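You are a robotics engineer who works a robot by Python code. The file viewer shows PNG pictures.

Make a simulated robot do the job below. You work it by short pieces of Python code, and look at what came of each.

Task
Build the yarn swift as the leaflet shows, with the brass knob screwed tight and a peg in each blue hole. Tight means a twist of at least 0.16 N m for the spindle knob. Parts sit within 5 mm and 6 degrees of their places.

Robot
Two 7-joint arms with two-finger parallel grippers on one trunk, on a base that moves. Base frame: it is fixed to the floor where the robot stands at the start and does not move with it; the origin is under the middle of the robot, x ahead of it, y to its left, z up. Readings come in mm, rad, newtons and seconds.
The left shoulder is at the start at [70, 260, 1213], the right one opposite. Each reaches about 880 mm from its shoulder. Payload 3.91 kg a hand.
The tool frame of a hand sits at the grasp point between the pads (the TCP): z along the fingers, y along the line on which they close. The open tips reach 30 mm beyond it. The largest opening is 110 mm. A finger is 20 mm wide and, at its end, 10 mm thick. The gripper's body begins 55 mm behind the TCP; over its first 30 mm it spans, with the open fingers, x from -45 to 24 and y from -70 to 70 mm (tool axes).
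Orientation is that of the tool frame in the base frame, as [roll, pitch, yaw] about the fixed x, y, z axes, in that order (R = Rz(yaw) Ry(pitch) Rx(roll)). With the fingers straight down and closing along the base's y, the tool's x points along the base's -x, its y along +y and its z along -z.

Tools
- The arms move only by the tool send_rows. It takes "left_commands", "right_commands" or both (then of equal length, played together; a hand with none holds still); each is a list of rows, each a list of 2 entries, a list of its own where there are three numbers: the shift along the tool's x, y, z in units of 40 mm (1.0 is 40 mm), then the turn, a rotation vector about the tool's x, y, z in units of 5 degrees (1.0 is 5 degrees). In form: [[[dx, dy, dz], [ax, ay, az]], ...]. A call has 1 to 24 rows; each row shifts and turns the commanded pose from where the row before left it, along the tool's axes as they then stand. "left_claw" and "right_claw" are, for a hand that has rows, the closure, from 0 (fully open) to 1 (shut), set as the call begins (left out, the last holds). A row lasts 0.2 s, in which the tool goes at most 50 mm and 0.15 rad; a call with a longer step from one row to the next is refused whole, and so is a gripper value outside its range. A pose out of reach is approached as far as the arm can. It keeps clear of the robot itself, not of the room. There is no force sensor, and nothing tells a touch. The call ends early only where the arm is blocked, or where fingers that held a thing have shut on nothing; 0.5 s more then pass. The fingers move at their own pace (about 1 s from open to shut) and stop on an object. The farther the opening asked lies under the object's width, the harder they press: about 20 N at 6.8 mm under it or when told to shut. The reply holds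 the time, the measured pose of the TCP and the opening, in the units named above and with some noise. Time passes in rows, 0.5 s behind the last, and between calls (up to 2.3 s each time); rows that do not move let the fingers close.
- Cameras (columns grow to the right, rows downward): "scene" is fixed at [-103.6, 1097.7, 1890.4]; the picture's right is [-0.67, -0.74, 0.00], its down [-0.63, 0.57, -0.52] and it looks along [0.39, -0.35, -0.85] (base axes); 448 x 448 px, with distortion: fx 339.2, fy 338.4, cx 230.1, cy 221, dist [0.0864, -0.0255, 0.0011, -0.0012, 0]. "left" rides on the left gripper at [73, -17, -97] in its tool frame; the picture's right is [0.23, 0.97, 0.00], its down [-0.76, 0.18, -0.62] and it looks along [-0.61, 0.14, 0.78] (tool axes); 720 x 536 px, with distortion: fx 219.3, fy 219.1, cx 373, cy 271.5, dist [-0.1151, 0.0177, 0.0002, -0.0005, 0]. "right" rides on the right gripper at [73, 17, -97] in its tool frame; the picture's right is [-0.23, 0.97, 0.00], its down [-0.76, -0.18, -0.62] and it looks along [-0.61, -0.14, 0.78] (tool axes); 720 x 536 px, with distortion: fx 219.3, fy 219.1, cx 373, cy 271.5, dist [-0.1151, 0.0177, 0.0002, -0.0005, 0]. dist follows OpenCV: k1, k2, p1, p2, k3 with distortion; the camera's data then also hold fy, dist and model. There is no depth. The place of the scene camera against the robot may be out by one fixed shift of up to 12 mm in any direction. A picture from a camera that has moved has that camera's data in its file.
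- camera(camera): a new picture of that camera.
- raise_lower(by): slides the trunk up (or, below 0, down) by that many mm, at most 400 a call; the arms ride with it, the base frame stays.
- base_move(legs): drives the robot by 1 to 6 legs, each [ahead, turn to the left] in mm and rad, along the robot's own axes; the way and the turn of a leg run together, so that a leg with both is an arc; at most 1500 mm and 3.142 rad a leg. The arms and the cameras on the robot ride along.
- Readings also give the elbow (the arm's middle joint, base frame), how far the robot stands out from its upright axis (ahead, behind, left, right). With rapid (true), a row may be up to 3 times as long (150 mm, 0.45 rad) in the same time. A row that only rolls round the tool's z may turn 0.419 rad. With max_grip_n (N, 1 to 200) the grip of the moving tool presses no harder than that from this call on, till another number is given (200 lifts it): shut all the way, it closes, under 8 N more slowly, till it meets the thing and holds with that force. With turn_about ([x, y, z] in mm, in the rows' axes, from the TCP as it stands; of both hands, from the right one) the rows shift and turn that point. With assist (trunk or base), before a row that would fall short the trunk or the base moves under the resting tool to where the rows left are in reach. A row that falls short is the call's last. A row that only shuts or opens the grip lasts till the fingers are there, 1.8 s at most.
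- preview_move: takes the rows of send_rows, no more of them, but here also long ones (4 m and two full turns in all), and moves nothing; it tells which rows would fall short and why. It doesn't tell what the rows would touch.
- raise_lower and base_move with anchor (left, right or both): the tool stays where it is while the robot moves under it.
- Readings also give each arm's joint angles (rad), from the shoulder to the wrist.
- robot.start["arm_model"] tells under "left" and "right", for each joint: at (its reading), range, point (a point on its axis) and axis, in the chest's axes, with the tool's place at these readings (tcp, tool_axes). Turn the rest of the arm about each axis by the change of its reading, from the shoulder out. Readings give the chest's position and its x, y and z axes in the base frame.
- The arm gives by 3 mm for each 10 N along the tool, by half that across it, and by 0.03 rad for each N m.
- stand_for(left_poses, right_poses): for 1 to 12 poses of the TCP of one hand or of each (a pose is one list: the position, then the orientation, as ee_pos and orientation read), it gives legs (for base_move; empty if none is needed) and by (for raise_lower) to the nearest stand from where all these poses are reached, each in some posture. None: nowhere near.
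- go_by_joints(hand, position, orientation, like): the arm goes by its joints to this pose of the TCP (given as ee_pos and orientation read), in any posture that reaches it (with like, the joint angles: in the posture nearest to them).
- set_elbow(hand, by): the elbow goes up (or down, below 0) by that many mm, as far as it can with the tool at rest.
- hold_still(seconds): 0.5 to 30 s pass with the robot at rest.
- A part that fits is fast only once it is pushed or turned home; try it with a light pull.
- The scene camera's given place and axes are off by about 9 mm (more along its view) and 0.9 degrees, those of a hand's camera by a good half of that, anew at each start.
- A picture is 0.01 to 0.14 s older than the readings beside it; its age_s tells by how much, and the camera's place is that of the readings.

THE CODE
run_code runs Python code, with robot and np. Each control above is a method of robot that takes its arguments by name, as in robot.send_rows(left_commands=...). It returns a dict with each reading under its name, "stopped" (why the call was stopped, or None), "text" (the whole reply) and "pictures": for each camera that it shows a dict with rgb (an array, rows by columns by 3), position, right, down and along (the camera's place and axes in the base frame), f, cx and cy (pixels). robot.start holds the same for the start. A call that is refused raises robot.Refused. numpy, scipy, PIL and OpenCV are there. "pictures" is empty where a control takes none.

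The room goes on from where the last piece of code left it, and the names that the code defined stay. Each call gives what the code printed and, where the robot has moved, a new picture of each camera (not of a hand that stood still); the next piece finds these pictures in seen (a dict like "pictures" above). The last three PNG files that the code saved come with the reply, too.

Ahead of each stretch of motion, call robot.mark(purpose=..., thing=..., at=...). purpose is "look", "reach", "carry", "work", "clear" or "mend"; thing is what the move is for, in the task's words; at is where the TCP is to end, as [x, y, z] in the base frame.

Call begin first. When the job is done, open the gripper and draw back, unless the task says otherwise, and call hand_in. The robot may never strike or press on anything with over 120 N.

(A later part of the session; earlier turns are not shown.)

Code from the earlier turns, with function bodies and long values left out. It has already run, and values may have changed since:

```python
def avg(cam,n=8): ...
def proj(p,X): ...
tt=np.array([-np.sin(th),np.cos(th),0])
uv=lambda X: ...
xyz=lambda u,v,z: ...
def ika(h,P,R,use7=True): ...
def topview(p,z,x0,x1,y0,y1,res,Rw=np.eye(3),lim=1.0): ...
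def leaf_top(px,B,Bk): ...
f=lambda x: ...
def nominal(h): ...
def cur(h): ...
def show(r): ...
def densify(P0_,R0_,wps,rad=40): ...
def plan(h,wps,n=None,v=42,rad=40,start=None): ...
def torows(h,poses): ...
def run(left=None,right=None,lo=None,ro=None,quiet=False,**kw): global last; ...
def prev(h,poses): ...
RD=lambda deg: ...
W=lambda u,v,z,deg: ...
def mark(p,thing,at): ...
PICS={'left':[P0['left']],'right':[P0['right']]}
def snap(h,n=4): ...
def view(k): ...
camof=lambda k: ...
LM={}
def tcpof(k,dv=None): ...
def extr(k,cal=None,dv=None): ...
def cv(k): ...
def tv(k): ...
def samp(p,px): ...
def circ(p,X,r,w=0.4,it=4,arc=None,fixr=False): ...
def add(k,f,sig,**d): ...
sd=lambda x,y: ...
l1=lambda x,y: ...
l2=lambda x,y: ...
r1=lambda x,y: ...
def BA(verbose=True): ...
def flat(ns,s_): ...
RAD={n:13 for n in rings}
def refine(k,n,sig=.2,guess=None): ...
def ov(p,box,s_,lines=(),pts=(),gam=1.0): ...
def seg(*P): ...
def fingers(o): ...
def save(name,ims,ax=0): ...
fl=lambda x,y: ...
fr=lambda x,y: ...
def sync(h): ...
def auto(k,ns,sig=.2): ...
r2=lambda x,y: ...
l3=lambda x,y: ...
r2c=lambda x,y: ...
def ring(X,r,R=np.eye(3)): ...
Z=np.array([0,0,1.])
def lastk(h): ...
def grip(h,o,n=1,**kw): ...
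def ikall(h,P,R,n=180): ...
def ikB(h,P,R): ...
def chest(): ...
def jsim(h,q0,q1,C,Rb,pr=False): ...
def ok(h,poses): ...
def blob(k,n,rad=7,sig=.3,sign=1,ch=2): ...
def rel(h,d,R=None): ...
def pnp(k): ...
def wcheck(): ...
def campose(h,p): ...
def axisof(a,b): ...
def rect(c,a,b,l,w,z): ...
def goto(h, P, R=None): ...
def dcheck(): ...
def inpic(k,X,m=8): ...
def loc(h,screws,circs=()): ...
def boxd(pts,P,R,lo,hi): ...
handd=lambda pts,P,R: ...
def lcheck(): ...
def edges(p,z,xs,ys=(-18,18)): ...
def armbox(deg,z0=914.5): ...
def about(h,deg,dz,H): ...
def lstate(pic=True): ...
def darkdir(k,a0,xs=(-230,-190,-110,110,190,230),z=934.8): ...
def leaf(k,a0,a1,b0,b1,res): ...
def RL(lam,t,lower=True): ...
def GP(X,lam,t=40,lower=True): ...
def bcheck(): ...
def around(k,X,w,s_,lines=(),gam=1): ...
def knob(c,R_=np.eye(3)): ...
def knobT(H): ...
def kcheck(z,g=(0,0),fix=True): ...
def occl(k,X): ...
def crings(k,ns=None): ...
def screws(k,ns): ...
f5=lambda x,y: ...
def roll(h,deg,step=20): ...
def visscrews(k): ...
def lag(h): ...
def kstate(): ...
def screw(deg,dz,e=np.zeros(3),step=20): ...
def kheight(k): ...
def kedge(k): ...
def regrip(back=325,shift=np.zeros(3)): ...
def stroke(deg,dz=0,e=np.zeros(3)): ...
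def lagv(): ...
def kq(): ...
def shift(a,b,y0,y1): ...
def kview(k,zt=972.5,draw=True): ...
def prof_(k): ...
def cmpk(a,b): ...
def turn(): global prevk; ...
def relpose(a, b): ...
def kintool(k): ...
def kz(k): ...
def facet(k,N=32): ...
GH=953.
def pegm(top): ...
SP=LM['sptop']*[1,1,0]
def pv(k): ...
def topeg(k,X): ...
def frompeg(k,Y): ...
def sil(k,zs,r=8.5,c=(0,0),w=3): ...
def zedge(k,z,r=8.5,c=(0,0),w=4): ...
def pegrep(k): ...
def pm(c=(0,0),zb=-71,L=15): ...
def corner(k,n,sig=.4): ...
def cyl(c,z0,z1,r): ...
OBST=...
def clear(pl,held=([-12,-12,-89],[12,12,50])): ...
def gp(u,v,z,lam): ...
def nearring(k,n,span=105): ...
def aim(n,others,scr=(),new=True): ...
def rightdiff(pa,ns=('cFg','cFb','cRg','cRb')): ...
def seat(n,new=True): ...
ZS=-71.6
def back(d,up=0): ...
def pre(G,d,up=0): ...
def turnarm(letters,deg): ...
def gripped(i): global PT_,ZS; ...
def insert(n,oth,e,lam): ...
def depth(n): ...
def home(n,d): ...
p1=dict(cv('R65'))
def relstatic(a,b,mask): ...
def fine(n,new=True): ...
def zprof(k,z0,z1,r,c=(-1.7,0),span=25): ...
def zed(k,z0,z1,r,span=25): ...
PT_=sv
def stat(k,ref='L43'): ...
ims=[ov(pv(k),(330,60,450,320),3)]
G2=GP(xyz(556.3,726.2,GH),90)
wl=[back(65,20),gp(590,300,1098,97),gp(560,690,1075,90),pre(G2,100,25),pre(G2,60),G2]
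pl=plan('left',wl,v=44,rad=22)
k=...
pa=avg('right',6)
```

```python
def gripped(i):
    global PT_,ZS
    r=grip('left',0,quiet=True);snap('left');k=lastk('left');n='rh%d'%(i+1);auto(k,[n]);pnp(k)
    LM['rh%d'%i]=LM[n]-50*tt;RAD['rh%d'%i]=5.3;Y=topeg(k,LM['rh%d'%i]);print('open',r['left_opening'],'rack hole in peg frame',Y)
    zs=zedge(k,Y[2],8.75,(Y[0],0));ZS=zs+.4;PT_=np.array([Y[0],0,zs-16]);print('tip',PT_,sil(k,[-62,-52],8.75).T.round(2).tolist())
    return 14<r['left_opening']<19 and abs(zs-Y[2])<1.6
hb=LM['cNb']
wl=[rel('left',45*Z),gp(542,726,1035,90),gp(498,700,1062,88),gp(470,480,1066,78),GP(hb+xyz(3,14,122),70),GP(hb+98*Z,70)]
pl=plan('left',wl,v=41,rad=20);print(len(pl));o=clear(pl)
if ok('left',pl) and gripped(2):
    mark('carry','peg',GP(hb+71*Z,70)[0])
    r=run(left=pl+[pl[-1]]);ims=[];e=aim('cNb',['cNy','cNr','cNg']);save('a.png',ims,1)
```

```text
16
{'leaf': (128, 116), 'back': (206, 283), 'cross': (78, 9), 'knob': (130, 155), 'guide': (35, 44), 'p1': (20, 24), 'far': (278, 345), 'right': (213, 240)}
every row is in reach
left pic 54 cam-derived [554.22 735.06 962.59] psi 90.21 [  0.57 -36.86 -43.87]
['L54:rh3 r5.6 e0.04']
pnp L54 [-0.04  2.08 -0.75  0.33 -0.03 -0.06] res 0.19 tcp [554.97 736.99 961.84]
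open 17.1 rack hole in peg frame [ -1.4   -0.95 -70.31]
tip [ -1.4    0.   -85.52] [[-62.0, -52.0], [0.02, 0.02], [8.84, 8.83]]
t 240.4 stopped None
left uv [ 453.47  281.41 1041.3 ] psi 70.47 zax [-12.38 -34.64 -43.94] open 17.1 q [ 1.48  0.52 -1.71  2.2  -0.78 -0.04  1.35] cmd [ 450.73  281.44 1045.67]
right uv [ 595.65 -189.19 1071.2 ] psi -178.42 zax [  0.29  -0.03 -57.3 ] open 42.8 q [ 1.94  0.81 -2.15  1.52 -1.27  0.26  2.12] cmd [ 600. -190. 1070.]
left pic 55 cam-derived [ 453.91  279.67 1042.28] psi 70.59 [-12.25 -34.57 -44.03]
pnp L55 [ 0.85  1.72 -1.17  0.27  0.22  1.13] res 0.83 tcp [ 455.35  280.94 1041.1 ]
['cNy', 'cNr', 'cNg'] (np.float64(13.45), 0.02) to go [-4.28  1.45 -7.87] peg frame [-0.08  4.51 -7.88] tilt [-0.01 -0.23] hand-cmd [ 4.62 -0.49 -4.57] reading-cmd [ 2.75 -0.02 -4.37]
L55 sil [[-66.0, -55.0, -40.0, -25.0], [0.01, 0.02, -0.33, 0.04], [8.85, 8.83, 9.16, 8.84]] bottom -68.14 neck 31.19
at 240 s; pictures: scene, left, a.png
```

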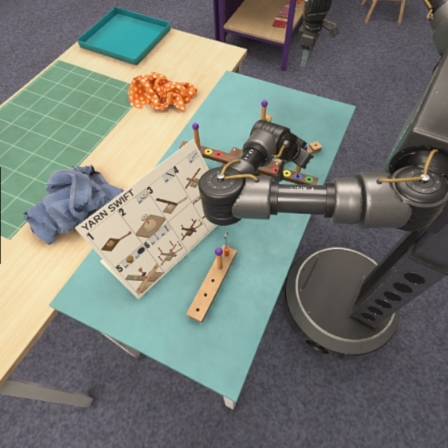

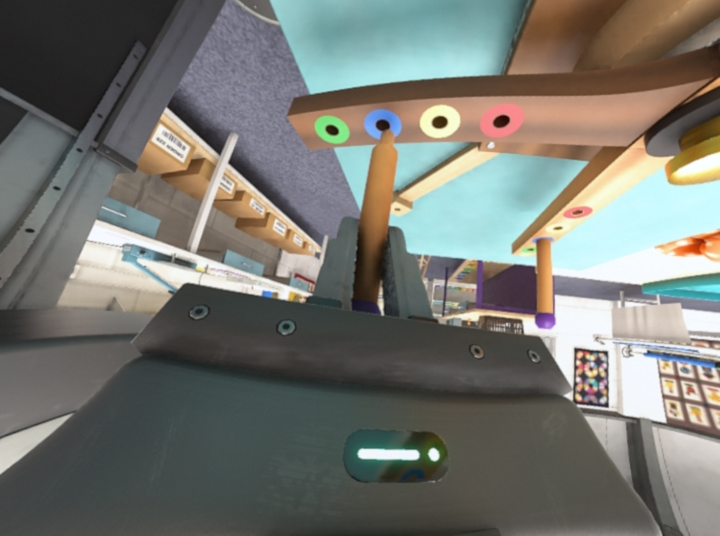

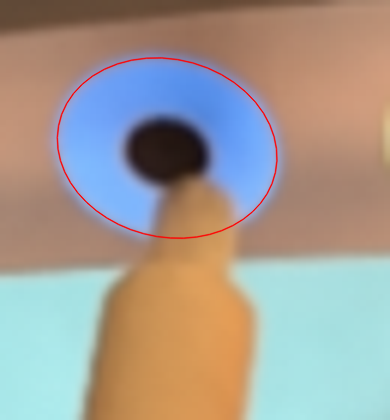

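```python
TY=0;oth=['cNy','cNr','cNg']
def close_in(n,oth,e):
    p=rel('left',e*[1,1,0]+(e[2]+2)*Z);run(left=[rel('left',e*[.8,.8,0]+(e[2]+2)*.4*Z),p,p],quiet=True);e=aim(n,oth)
    for _ in range(2):
        if np.linalg.norm(e[:2])>.6:
            p=rel('left',e*[.7,.7,0]+min(0,(e[2]+1.5)*.6)*Z);run(left=[p,p],quiet=True);e=aim(n,oth)
    return e
ims=[];e=close_in('cNb',oth,e);save('a.png',ims,1)
save('b.png',[ov(cv('L55'),(620,70,720,200),7,gam=.7),ov(cv('L55'),(620,70,720,200),7,[ring(SP+941.8*Z,20),ring(SP+944.3*Z,8.7),ring(SP+969*Z,14.8)],gam=.7)],1)
```

```text
left pic 56 cam-derived [ 448.46  282.85 1037.51] psi 70.5 [-12.24 -34.61 -43.99]
pnp L56 [ 2.61  0.59 -0.5  -0.2   0.37  1.75] res 1.34 tcp [ 451.1   282.4  1037.01]
['cNy', 'cNr', 'cNg'] (np.float64(13.46), 0.03) to go [-0.07  0.16 -3.79] peg frame [ 0.12  0.12 -3.79] tilt [-0.04 -0.14] hand-cmd [ 4.65 -0.49 -2.79] reading-cmd [ 4.58  0.73 -1.7 ]
L56 sil [[-66.0, -55.0, -40.0, -25.0], [0.0, 0.03, 0.04, 0.02], [8.86, 8.82, 8.82, 8.82]] bottom -70.70 neck 31.15
at 241 s; pictures: scene, left, a.png, b.png
```

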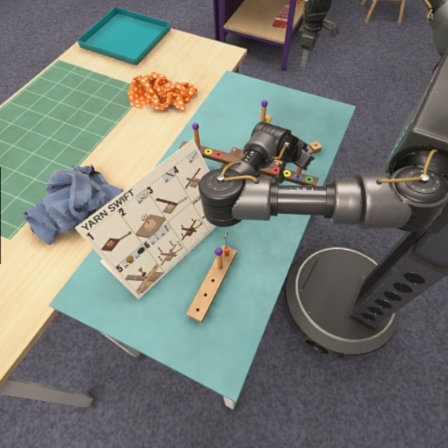

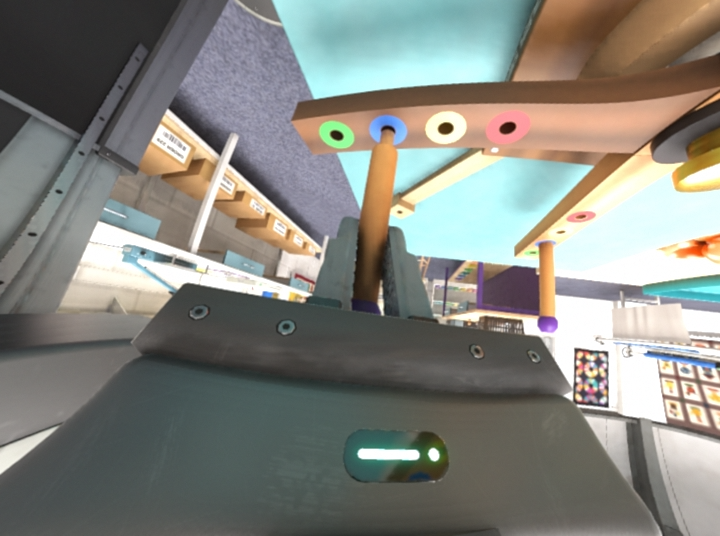

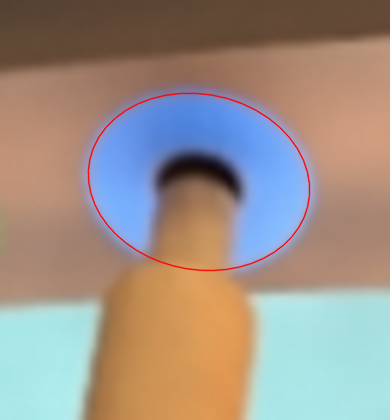

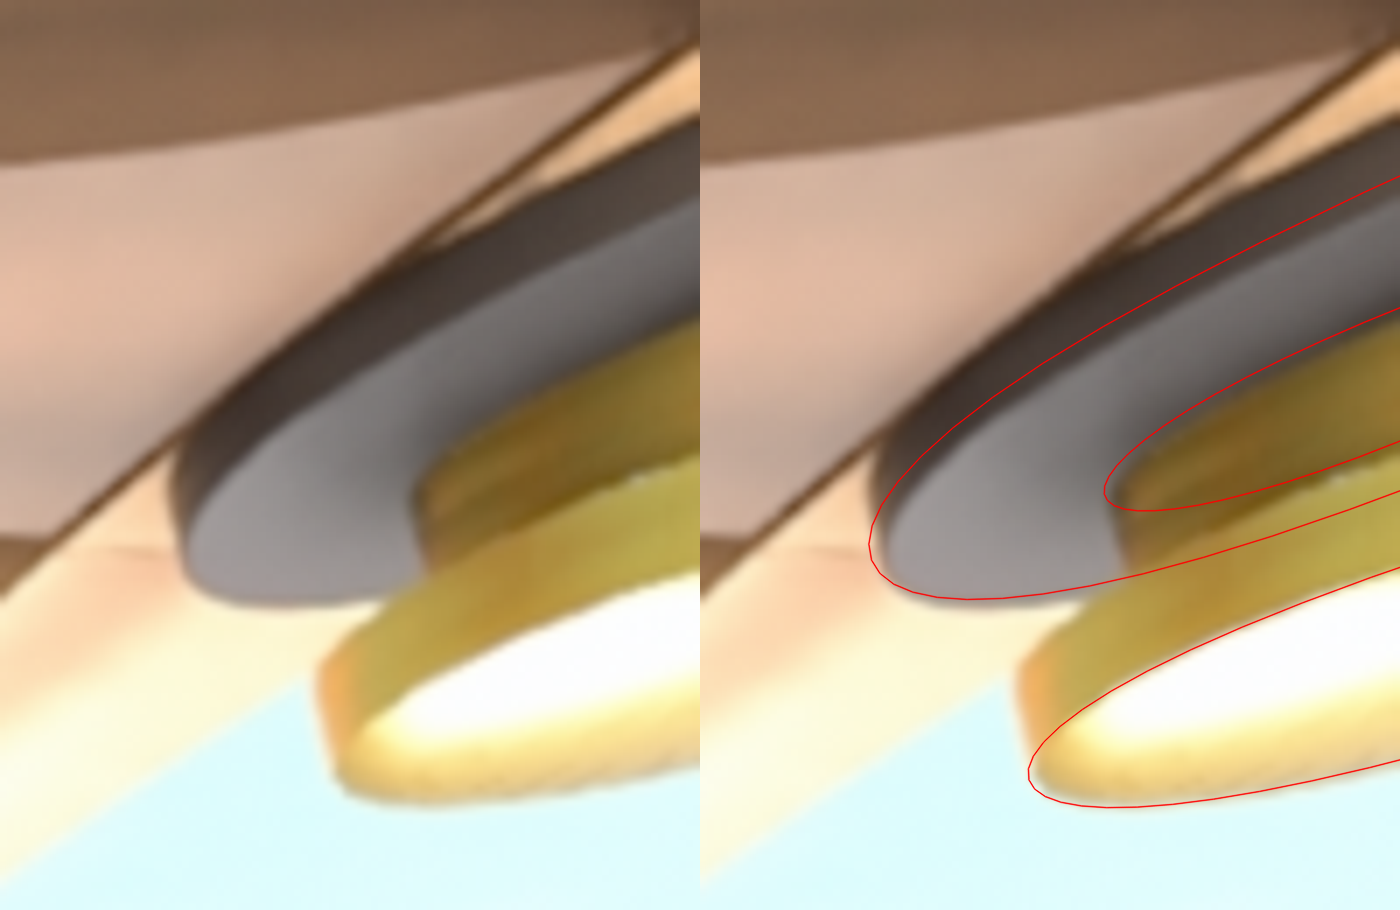

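```python
def enter(n,oth,e,lam):
    mark('work','peg',GP(LM[n]+70*Z,lam)[0]);D=4.5-e[2];h_=e*[.6,.6,0]
    run(left=[rel('left',h_-z*D*Z) for z in(.2,.45,.7,1)],quiet=True);e=aim(n,oth);d,s_=fine(n,False)
    if d<2.8:return False
    D=17.2-d;run(left=[rel('left',-z*D*Z) for z in(.25,.55,.8,1)],quiet=True);return seat(n)<.8
ims=[];done=enter('cNb',oth,e,70);print(done);save('a.png',ims,1)
spm=[ring(SP+z*Z,r_) for z,r_ in[(941.5,4.6),(943.5,2.8),(956.3,2.7)]]
save('b.png',[around('L12',SP+945*Z,22,11,spm),around('R11',SP+945*Z,22,11,spm),around('R2',SP+945*Z,22,11,spm)],1)
```

```text
left pic 57 cam-derived [ 448.01  280.16 1029.9 ] psi 70.43 [-12.03 -34.51 -44.13]
pnp L57 [ 1.62  1.27 -0.68 -0.21  0.83  2.29] res 1.44 tcp [ 449.99  280.72 1029.23]
['cNy', 'cNr', 'cNg'] (np.float64(13.42), 0.04) to go [0.68 1.57 4.03] peg frame [ 1.73 -0.13  4.02] tilt [-0.24 -0.3 ] hand-cmd [ 3.58 -2.26 -2.28] reading-cmd [ 2.27 -2.72 -1.9 ]
L57 sil [[-66.0, -55.0, -40.0, -25.0], [0.03, 0.02, 0.05, -0.07], [8.91, 8.82, 8.78, 8.92]] bottom -68.30 neck 31.16
in by 2.2 side -0.40 ring r 13.41 fit 0.04; by height 4.0; x err 1.79
False
L12 (np.int64(347), np.int64(250), np.int64(391), np.int64(294)) 11
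R11 (np.int64(349), np.int64(241), np.int64(393), np.int64(285)) 11
R2 (np.int64(79), np.int64(262), np.int64(123), np.int64(306)) 11
at 242 s; pictures: scene, left, a.png, b.png
```

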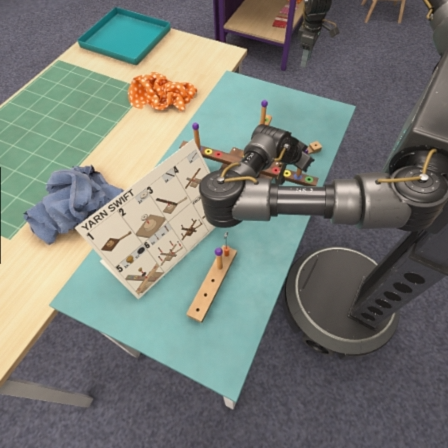

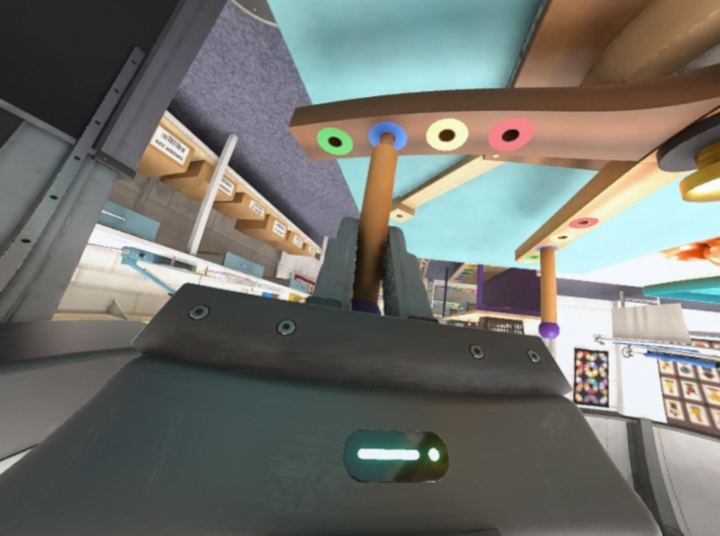

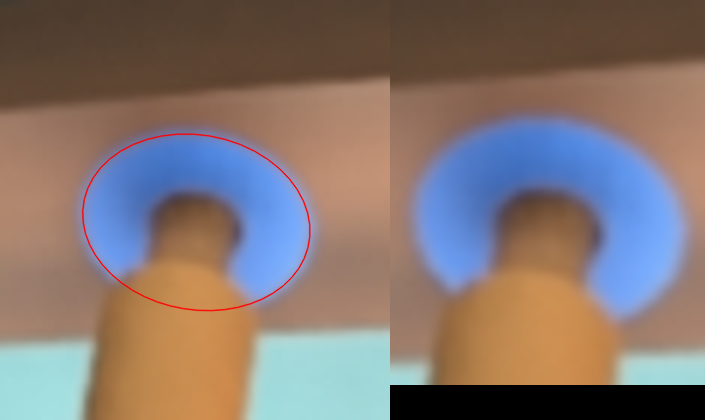

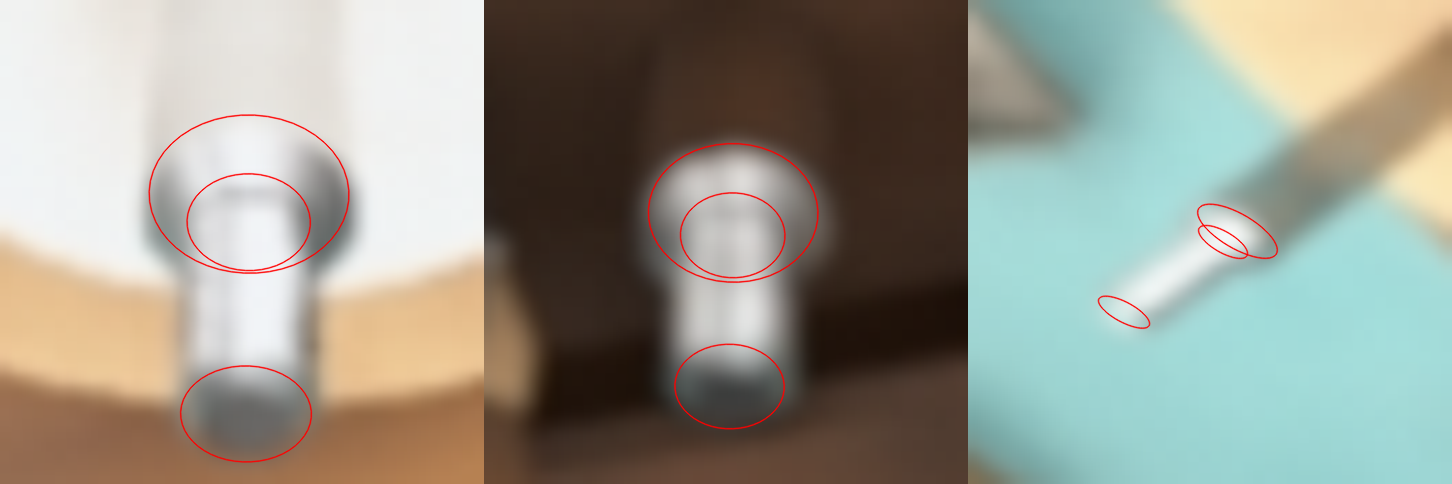

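```python
ims=[];D=14.3
run(left=[rel('left',xyz(.8,.6,-z*D)) for z in(.15,.4,.65,.85,1)],quiet=True);g=seat('cNb');k=lastk('left')
screws(k,['s1']) if False else None
save('a.png',ims,1)
```

```text
left pic 58 cam-derived [ 448.65  283.18 1015.43] psi 70.44 [-12.2  -34.67 -43.96]
gap 0.3 side 0.2 fit 0.06 arm at -1.7 hand-cmd [ 1.44 -0.4  -1.77] [ 2.4  -0.79 -2.7 ] neck 31.19
at 244 s; pictures: scene, left, a.png
```

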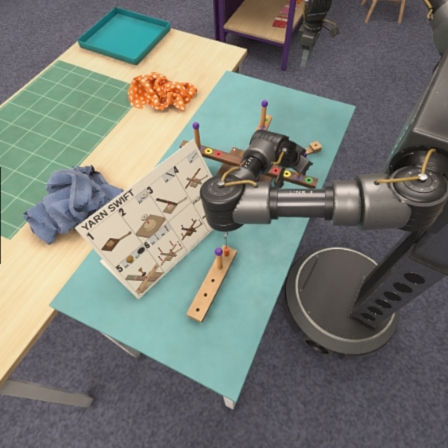

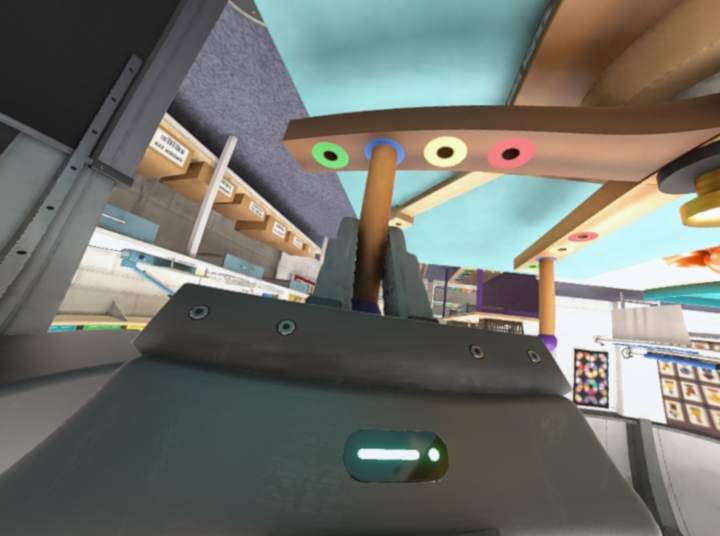

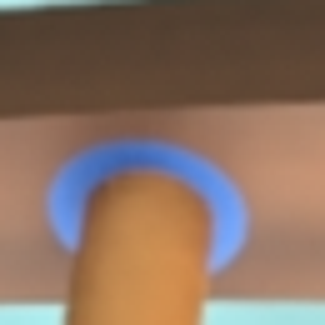

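```python
OBST['near']=cyl(LM['cNb'],936,1058,12);OBST.pop('p1')
mark('clear','peg',xyz(490,450,1110))
run(left=[rel('left',1*Z)],quiet=True);grip('left',42,quiet=True);snap('left',3);k=lastk('left');ims=[ov(pv(k),(310,110,450,320),3)]
G1=GP(xyz(556.8,676.2,GH+2),90)
wl=[back(65,20),gp(490,480,1095,80),gp(545,660,1080,90),pre(G1,100,25),pre(G1,60),G1]
pl=plan('left',wl,v=42,rad=22);print(len(pl));o=clear(pl[3:],None)
if ok('left',pl):
    mark('reach','peg',G1[0])
    r=run(left=pl);snap('left');k=lastk('left');auto(k,['rh2']);pnp(k);pegrep(k)
pa=avg('right',6);p1['rgb']=pa['rgb']
save('a.png',ims+[ov(p1,(540,150,720,330),4,[ring(LM[n],13.2) for n in('cRg','cRb','cRy','cFg','cFy')])],1)
```

```text
left pic 59 cam-derived [ 450.31  282.01 1016.32] psi 70.64 [-12.3  -34.57 -44.01]
17
{'leaf': (108, 999), 'back': (207, 999), 'cross': (114, 999), 'knob': (165, 999), 'guide': (20, 999), 'far': (293, 999), 'right': (275, 999), 'near': (68, 999)}
every row is in reach
t 249.3 stopped None
left uv [557.37 685.63 967.4 ] psi 90.07 zax [  0.36 -36.52 -44.16] open 42.1 q [ 1.43  1.31 -1.86  1.67 -0.81  0.54  0.52] cmd [556.8  685.84 966.49]
right uv [ 596.03 -188.8  1071.5 ] psi -178.42 zax [  0.29  -0.03 -57.3 ] open 42.8 q [ 1.93  0.81 -2.16  1.52 -1.26  0.26  2.12] cmd [ 600. -190. 1070.]
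left pic 60 cam-derived [557.2  686.1  968.13] psi 90.06 [  0.39 -36.51 -44.16]
['L60:rh2 r5.5 e0.04']
pnp L60 [-0.34  0.73 -0.49  0.18  0.1   0.01] res 0.15 tcp [557.17 686.9  967.64]
L60 sil [[-66.0, -55.0, -40.0, -25.0], [1.4, 1.31, 1.87, 1.86], [8.81, 8.8, 9.47, 9.45]] bottom -74.68 neck 24.74
at 249 s; pictures: scene, left, a.png
```

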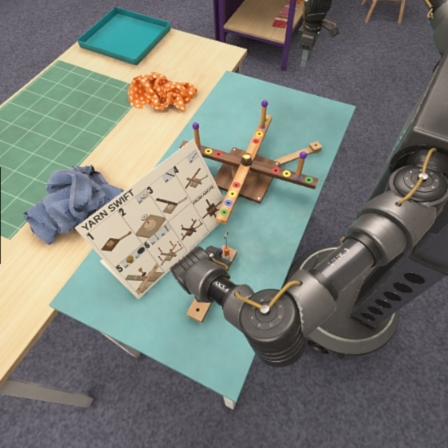

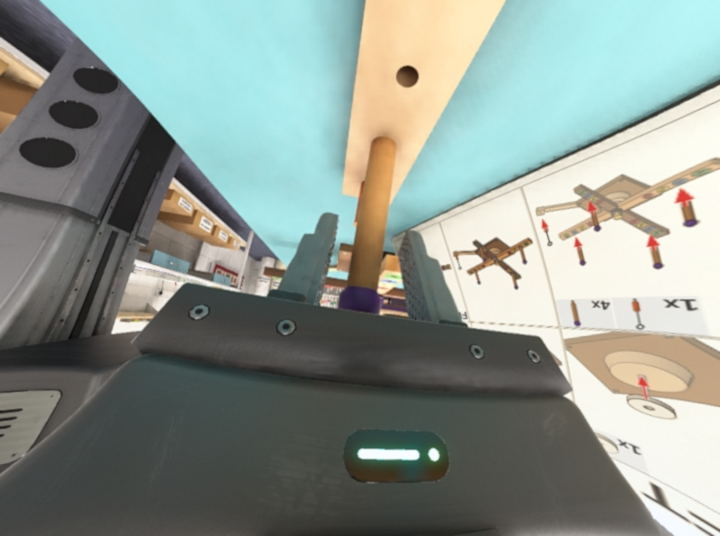

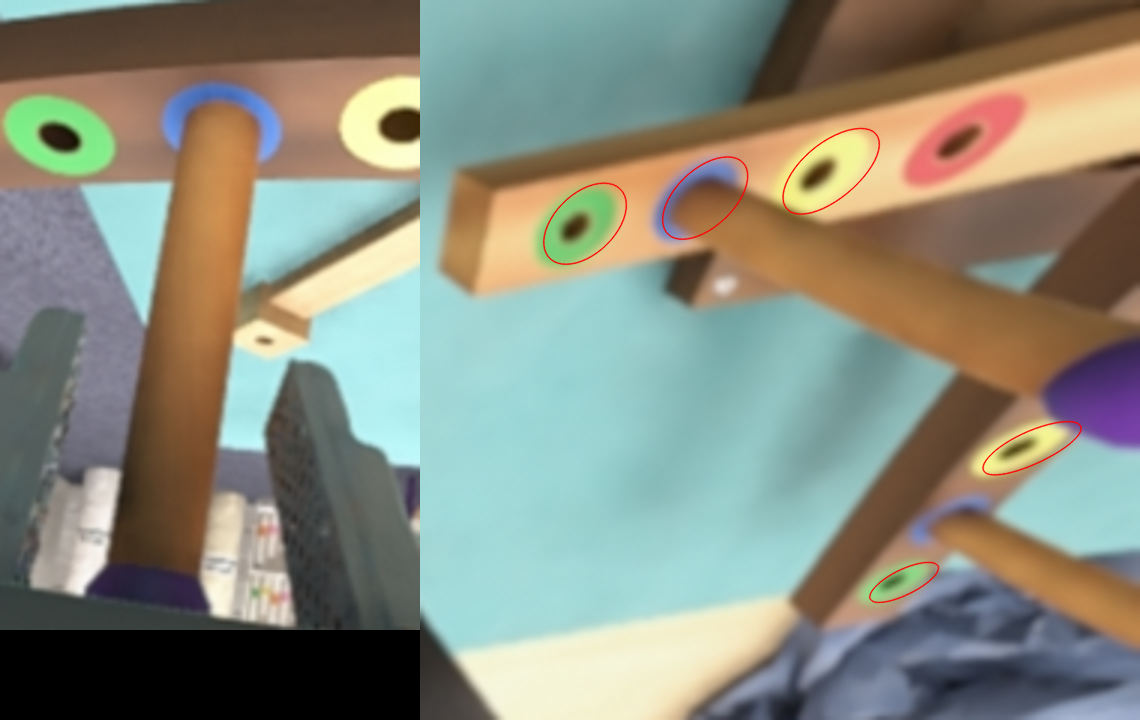

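```python
run(left=[rel('left',xyz(-1.1,0,-3))],quiet=True)
hb=LM['cLb']
wl=[rel('left',45*Z),gp(572,676,1035,90),gp(610,660,1062,92),gp(616,560,1068,112),GP(hb+xyz(-2,8,126),138),GP(hb+98*Z,138)]
pl=plan('left',wl,v=38,rad=20);print(len(pl));o=clear(pl)
if min(o['guide'])>18 and min(o['leaf'])>15 and ok('left',pl) and gripped(1):
    mark('carry','peg',GP(hb+71*Z,138)[0])
    r=run(left=pl+[pl[-1]]);ims=[];LM['cLg']=2*LM['cLb']-LM['cLy'];oth=['cLy','cLr','cLg'];e=aim('cLb',oth);save('a.png',ims,1)
```

```text
13
{'leaf': (54, 24), 'back': (135, 138), 'cross': (78, 9), 'knob': (150, 157), 'guide': (20, 26), 'far': (236, 244), 'right': (331, 350), 'near': (202, 244)}
every row is in reach
left pic 61 cam-derived [556.23 685.47 964.05] psi 90.1 [  0.39 -36.48 -44.19]
['L61:rh2 r5.5 e0.03']
pnp L61 [ 0.13  0.55 -0.23  0.16 -0.06 -0.06] res 0.08 tcp [556.55 685.93 963.82]
open 17.1 rack hole in peg frame [ -1.02   0.49 -72.19]
tip [ -1.02   0.   -88.81] [[-62.0, -52.0], [0.22, 0.22], [8.84, 8.84]]
t 253.7 stopped None
left uv [ 614.51  482.09 1044.1 ] psi 137.97 zax [ 27.48 -24.65 -43.83] open 16.9 q [ 1.48  1.   -1.7   2.21 -0.77 -0.49  1.91] cmd [ 614.19  482.08 1045.77]
right uv [ 597.1  -188.81 1071.9 ] psi -178.42 zax [  0.29  -0.14 -57.3 ] open 42.8 q [ 1.93  0.81 -2.16  1.52 -1.26  0.26  2.12] cmd [ 600. -190. 1070.]
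left pic 62 cam-derived [ 614.29  481.9  1043.75] psi 138.0 [ 27.55 -24.55 -43.84]
pnp L62 [ 0.37  0.3   0.02  0.96  0.21 -1.34] res 0.85 tcp [ 614.74  482.04 1043.76]
['cLy', 'cLr', 'cLg'] (np.float64(13.22), 0.03) to go [-1.63  0.54 -7.2 ] peg frame [ 1.58  0.71 -7.19] tilt [-0.17 -0.1 ] hand-cmd [ 0.56 -0.04 -2.01] reading-cmd [ 0.32  0.   -1.67]
L62 sil [[-66.0, -55.0, -40.0, -25.0], [0.63, -0.47, -0.2, 0.0], [9.23, 9.34, 8.9, 8.89]] bottom -71.98 neck 27.58
at 254 s; pictures: scene, left, a.png
```

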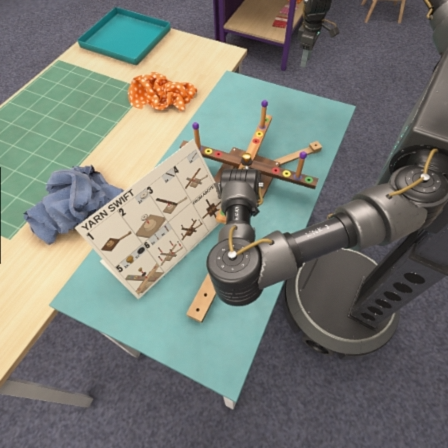

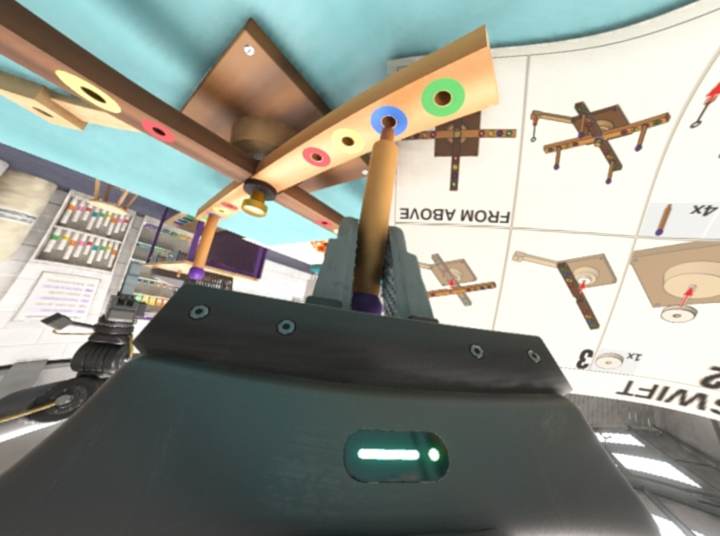

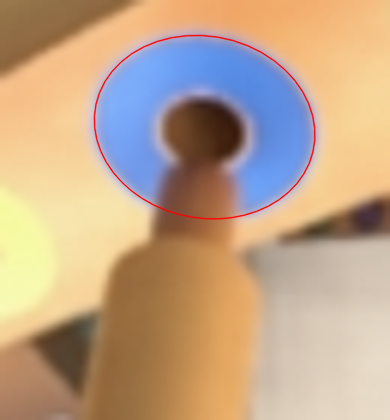

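```python
ims=[];e=close_in('cLb',oth,e)
print(sil(lastk('left'),[-83.5,-81.5],4.6,(-1.2,0),1.8).T,zed('L62',-92,-85,4.75),zed('L62',-75,-68,8.75,60),zed('L61',-75,-68,8.75,60))
save('a.png',ims,1);save('b.png',[leaf('L62',200,420,10,110,.15)])
```

```text
left pic 63 cam-derived [ 610.79  481.87 1039.85] psi 137.99 [ 27.54 -24.51 -43.87]
pnp L63 [ 1.41  0.77  0.08  1.45  0.02 -1.43] res 1.02 tcp [ 612.4   482.04 1039.94]
['cLy', 'cLr', 'cLg'] (np.float64(13.23), 0.03) to go [ 0.72  0.41 -3.36] peg frame [-0.26 -0.77 -3.37] tilt [-0.18 -0.18] hand-cmd [-0.16 -0.58 -0.63] reading-cmd [ 0.44  0.52 -1.07]
L63 sil [[-66.0, -55.0, -40.0, -25.0], [0.04, -0.12, -0.09, 0.04], [8.79, 9.81, 8.78, 8.85]] bottom -72.66 neck 27.57
left pic 64 cam-derived [ 613.96  484.35 1040.04] psi 137.98 [ 27.5  -24.55 -43.87]
pnp L64 [ 0.37 -1.43 -0.61  0.64  0.41 -1.51] res 1.4 tcp [ 613.76  482.89 1039.44]
['cLy', 'cLr', 'cLg'] (np.float64(13.21), 0.03) to go [-0.52 -0.32 -2.86] peg frame [ 0.18  0.59 -2.86] tilt [-0.11 -0.11] hand-cmd [ 0.7  -0.02 -0.02] reading-cmd [1.24 0.78 0.25]
L64 sil [[-66.0, -55.0, -40.0, -25.0], [0.06, 0.26, -0.41, 0.04], [8.79, 9.16, 9.09, 8.86]] bottom -72.73 neck 27.58
left pic 65 cam-derived [ 613.97  483.22 1038.37] psi 138.14 [ 27.51 -24.63 -43.82]
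pnp L65 [ 0.13 -0.56 -0.53  1.16  0.64 -2.24] res 1.69 tcp [ 613.87  482.65 1037.85]
['cLy', 'cLr', 'cLg'] (np.float64(13.2), 0.03) to go [-0.6   0.11 -1.28] peg frame [ 0.52  0.33 -1.28] tilt [-0.09 -0.  ] hand-cmd [ 1.18 -0.03 -0.79] reading-cmd [ 0.04 -0.19 -1.04]
L65 sil [[-66.0, -55.0, -40.0, -25.0], [0.07, 0.08, -0.31, 0.0], [8.77, 9.14, 8.98, 8.9]] bottom -72.28 neck 27.56
[[-83.5  -81.5 ]
 [ -0.02   0.01]
 [  4.68   4.66]] -89.5 -72.47 -73.41
at 256 s; pictures: scene, left, a.png, b.png
```

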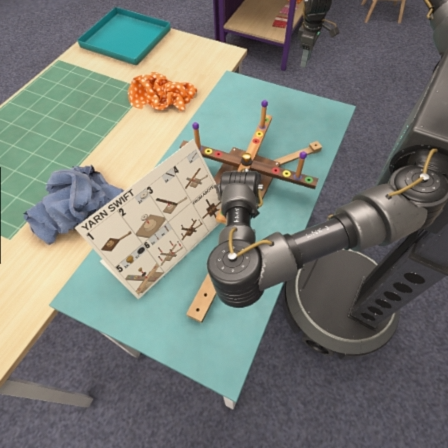

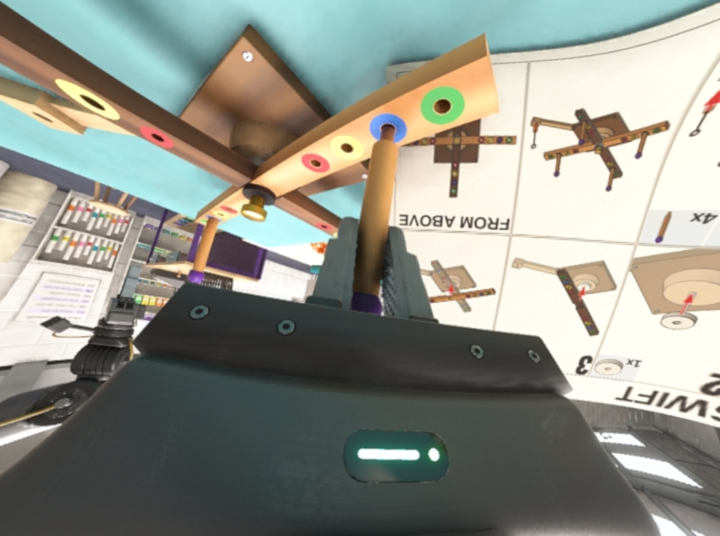

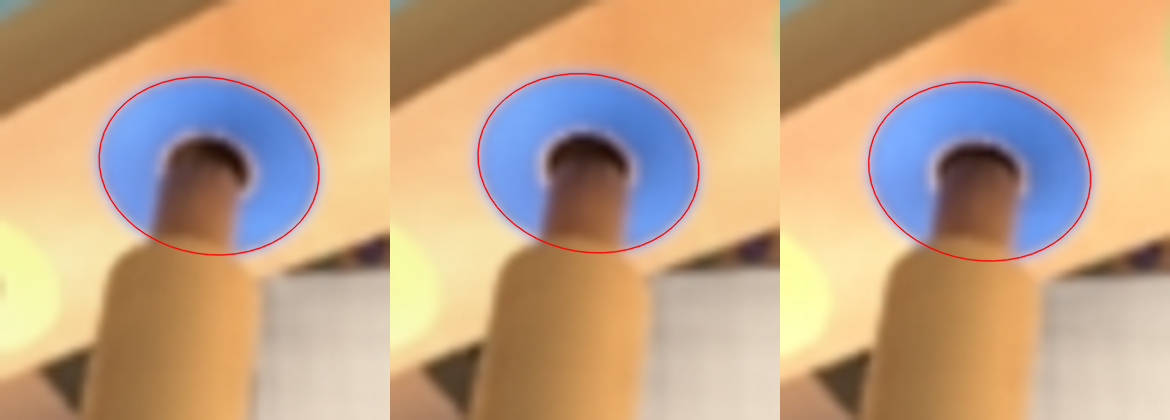

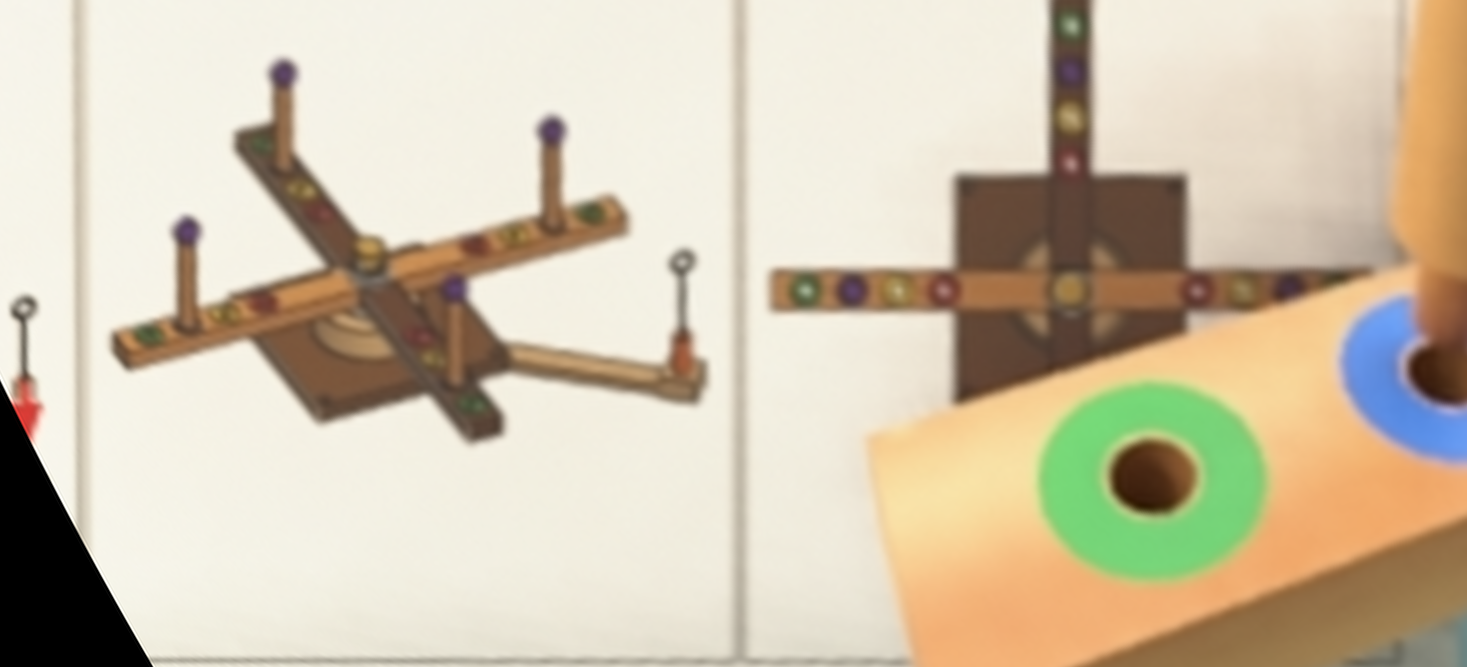

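```python
import inspect
print(e,oth)
ims=[];done=enter('cLb',oth,e,138);save('a.png',ims,1)
print(done)
```

```text
[-0.6  -0.13 -1.28] ['cLy', 'cLr', 'cLg']
left pic 66 cam-derived [ 612.33  482.84 1032.25] psi 138.16 [ 27.52 -24.85 -43.69]
pnp L66 [ 0.48  0.62 -0.3   2.21  0.6  -2.25] res 1.77 tcp [ 613.02  483.23 1031.95]
['cLy', 'cLr', 'cLg'] (np.float64(13.19), 0.05) to go [ 0.11 -0.15  4.58] peg frame [-0.2   0.04  4.58] tilt [-0.18  0.18] hand-cmd [ 0.69  0.48 -0.91] reading-cmd [ 0.67  0.93 -0.36]
L66 sil [[-66.0, -55.0, -40.0, -25.0], [-0.0, 0.57, -0.47, 0.04], [8.84, 9.35, 9.06, 8.87]] bottom -71.50 neck 27.56
in by 4.8 side 0.10 ring r 13.19 fit 0.04; by height 4.6; x err -0.23
left pic 67 cam-derived [ 611.98  483.2  1020.09] psi 138.06 [ 27.49 -24.6  -43.85]
gap -0.6 side 0.1 fit 0.03 arm at 0.5 hand-cmd [-0.35  0.45 -0.38] [ 0.23 -0.4  -2.36] neck 27.59
True
at 258 s; pictures: scene, left, a.png
```

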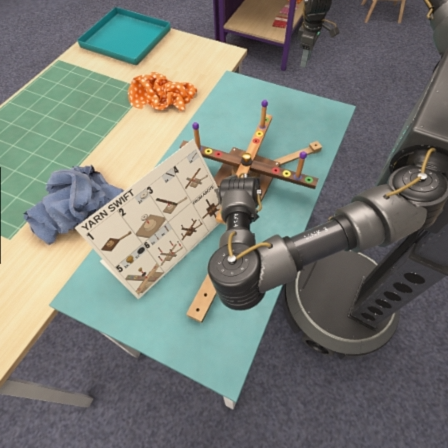

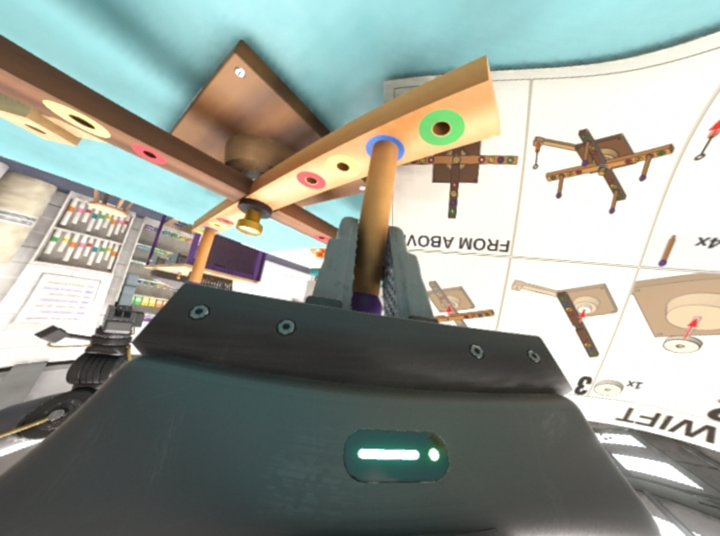

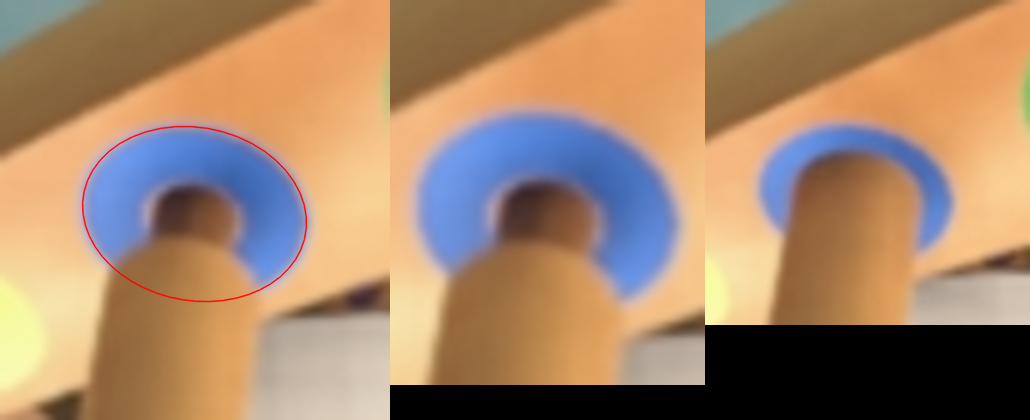

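```python
print(OBST.keys());print({k:uv(v).round(1) for k,v in LM.items()})
```

```text
dict_keys(['leaf', 'back', 'cross', 'knob', 'guide', 'far', 'right', 'near'])
{'dg1': array([ 429.7, -108. ,  878.8]), 'db1': array([ 469.8, -106.1,  878.8]), 'dy1': array([ 509.7, -104.5,  878.9]), 'dr1': array([ 549.4, -102.6,  878.9]), 'dc': array([659.4, -98.4, 868.3]), 'dr2': array([769. , -93.9, 878.8]), 'dy2': array([809. , -92.2, 878.7]), 'db2': array([848.3, -89. , 878.8]), 'dg2': array([887.9, -87.8, 878.8]), 'sptop': array([635.8, 286.9, 956.3]), 's1': array([547.6, 198. , 875.9]), 's2': array([547.7, 376. , 876. ]), 's3': array([724.8, 198.1, 877. ]), 'FR': array([ 357.4, -254.3,  858.9]), 'hub': array([635.9, 286.8, 903.8]), 'lg1': array([416.6, 929.3, 878.8]), 'lb1': array([456.5, 929.3, 878.8]), 'ly1': array([496.4, 929. , 878.8]), 'lr1': array([536.4, 929.1, 878.8]), 'lc': array([646.3, 929. , 877.7]), 'lr2': array([755.9, 928.8, 878.8]), 'ly2': array([796.2, 928.7, 878.8]), 'lb2': array([835.7, 928.8, 878.8]), 'lg2': array([875.7, 928.8, 878.8]), 'sock': array([440.4,  53.5, 882.6]), 's4': array([724.8, 375.4, 876.9]), 'FL': array([358.1, 990. , 859. ]), 'rk1': array([531.6, 850.6, 880. ]), 'rk2': array([581.5, 850.8, 880.1]), 'rk1b': array([531.7, 850.7, 858.8]), 'rk3': array([531.8, 601.6, 880. ]), 'rk3b': array([531.8, 601.6, 859. ]), 'rk4': array([580.8, 601.5, 880.1]), 'bw': array([ 684. , -188.9,  865.1]), 'ww': array([449.1, 800.8, 869.7]), 'ww2': array([419.6, 752.1, 869.8]), 'cFr': array([745. , 295.5, 935.8]), 'cFy': array([784.8, 298.6, 935.9]), 'cFb': array([824.5, 301.7, 935.8]), 'cFg': array([864.5, 304.9, 935.7]), 'cNr': array([526.8, 278.6, 936.2]), 'cNy': array([487.1, 275.5, 936.1]), 'cNb': array([447.4, 272.4, 936.2]), 'cNg': array([407.9, 269.1,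 936.4]), 'cLr': array([627.5, 396.2, 936.2]), 'cLy': array([624.5, 436. , 936.2]), 'cLb': array([621.4, 475.6, 936.3]), 'cLg': array([618.2, 515.3, 936.3]), 'cRr': array([644.1, 178. , 936.3]), 'cRy': array([647.1, 138.3, 936.2]), 'cRb': array([650.1,  98.5, 936.1]), 'cRg': array([653.3,  58.8, 936.1]), 'p1': array([ 556.5,  675.9, 1000.6]), 'p2': array([ 556.4,  726.6, 1001.5]), 'p3': array([ 556.2,  777.4, 1001.5]), 'p4': array([ 556.4,  827. , 1001.2]), 'rk2b': array([581.3, 850.8, 858.8]), 'rh4': array([556.5, 825.9, 880. ]), 'rh3': array([556.5, 775.9, 880. ]), 'rh2': array([556.5, 725.9, 880. ]), 'rh1': array([556.5, 675.9, 880. ])}
at 258 s; pictures: none, as the robot has not moved
```

```python
GU=xyz(556.5,625.9,880)
for i,p in enumerate(PICS['left']):
    k='L%d'%i
    try:
        c=cv(k);q=proj(c,np.array([GU,GU+35*Z,GU+138*Z]));d=np.linalg.norm(c['position']-GU)
        if (GU-c['position'])@c['along']>0 and 0<q[0,0]<720 and 0<q[0,1]<536: print(k,uv(c['position']).round(),round(d),q.round().tolist())
    except Exception as ex: print(k,ex)
```

```text
L0 [ 299.  693. 1254.] 459 [[359.0, 258.0], [359.0, 269.0], [356.0, 308.0]]
L2 [ 406.  908. 1257.] 494 [[433.0, 266.0], [437.0, 277.0], [451.0, 315.0]]
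L3 [ 445.  868. 1026.] 304 [[448.0, 352.0], [455.0, 378.0], [484.0, 489.0]]
L4 [416. 820. 985.] 261 [[498.0, 361.0], [513.0, 395.0], [606.0, 594.0]]
L5 [417. 820. 985.] 261 [[498.0, 361.0], [513.0, 396.0], [607.0, 596.0]]
L6 [ 416.  821. 1185.] 388 [[447.0, 252.0], [453.0, 264.0], [477.0, 315.0]]
L7 [ 580.  737. 1229.] 367 [[425.0, 169.0], [430.0, 175.0], [451.0, 203.0]]
L8 [ 672.  276. 1096.] 427 [[209.0, 313.0], [197.0, 331.0], [152.0, 401.0]]
L9 [ 696.  258. 1070.] 437 [[207.0, 338.0], [195.0, 357.0], [150.0, 432.0]]
L10 [ 697.  256. 1070.] 439 [[206.0, 338.0], [195.0, 357.0], [150.0, 432.0]]
L11 [ 697.  255. 1050.] 431 [[200.0, 348.0], [187.0, 368.0], [137.0, 451.0]]
L12 [ 696.  255. 1030.] 423 [[192.0, 360.0], [179.0, 382.0], [117.0, 479.0]]
L13 [ 680.  944. 1188.] 460 [[531.0, 246.0], [542.0, 258.0], [585.0, 303.0]]
L14 [ 680.  944. 1089.] 400 [[567.0, 284.0], [584.0, 301.0], [654.0, 376.0]]
L15 [679. 943. 987.] 356 [[622.0, 347.0], [652.0, 378.0], [1593.0, 1017.0]]
L16 [679. 944. 986.] 357 [[623.0, 347.0], [653.0, 378.0], [1602.0, 1019.0]]
L17 [ 679.  944. 1094.] 402 [[564.0, 284.0], [580.0, 301.0], [648.0, 374.0]]
L24 [ 538. 1000. 1047.] 410 [[356.0, 222.0], [353.0, 240.0], [344.0, 297.0]]
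L25 [542. 950. 993.] 344 [[352.0, 240.0], [349.0, 262.0], [337.0, 331.0]]
L26 [540. 949. 992.] 343 [[353.0, 241.0], [349.0, 263.0], [338.0, 332.0]]
L27 [ 539.  949. 1035.] 359 [[358.0, 216.0], [355.0, 237.0], [344.0, 303.0]]
L40 [540. 900. 992.] 296 [[358.0, 229.0], [353.0, 254.0], [340.0, 335.0]]
L41 [540. 900. 992.] 296 [[357.0, 228.0], [353.0, 253.0], [340.0, 335.0]]
L53 [539. 850. 990.] 250 [[363.0, 214.0], [358.0, 243.0], [343.0, 342.0]]
L54 [539. 850. 990.] 250 [[364.0, 214.0], [359.0, 243.0], [343.0, 342.0]]
L60 [541. 799. 997.] 210 [[371.0, 185.0], [365.0, 220.0], [345.0, 344.0]]
L61 [541. 798. 993.] 207 [[371.0, 188.0], [365.0, 224.0], [345.0, 349.0]]
at 258 s; pictures: none, as the robot has not moved
```

```python
def eye(c,yaw,r=12):
    a=np.linspace(0,2*np.pi,50);e_=RD(yaw)[:,0];return c+r*(np.cos(a)[:,None]*e_+np.sin(a)[:,None]*Z)
L=[ring(GU,9),ring(GU+34*Z,9),eye(GU+124*Z,90)]
save('a.png',[around('L0',GU+70*Z,40,7,[]),around('L2',GU+70*Z,40,7,[]),around('L6',GU+70*Z,40,7,[])],1)
save('b.png',[around('L3',GU+80*Z,85,4,[]),around('L61',GU+70*Z,100,3.4,[]),around('L7',GU+80*Z,30,10,[])],1)
save('c.png',[ov(cv('L66'),(400,80,720,240),4)[::-1,::-1]],1)
```

```text
L0 (np.int64(318), np.int64(240), np.int64(398), np.int64(320)) 7
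L2 (np.int64(401), np.int64(248), np.int64(481), np.int64(328)) 7
L6 (np.int64(420), np.int64(239), np.int64(500), np.int64(319)) 7
L3 (np.int64(381), np.int64(335), np.int64(551), np.int64(505)) 4
L61 (np.int64(259), np.int64(163), np.int64(459), np.int64(363)) 3.4
L7 (np.int64(408), np.int64(155), np.int64(468), np.int64(215)) 10
at 258 s; pictures: a.png, b.png, c.png
```

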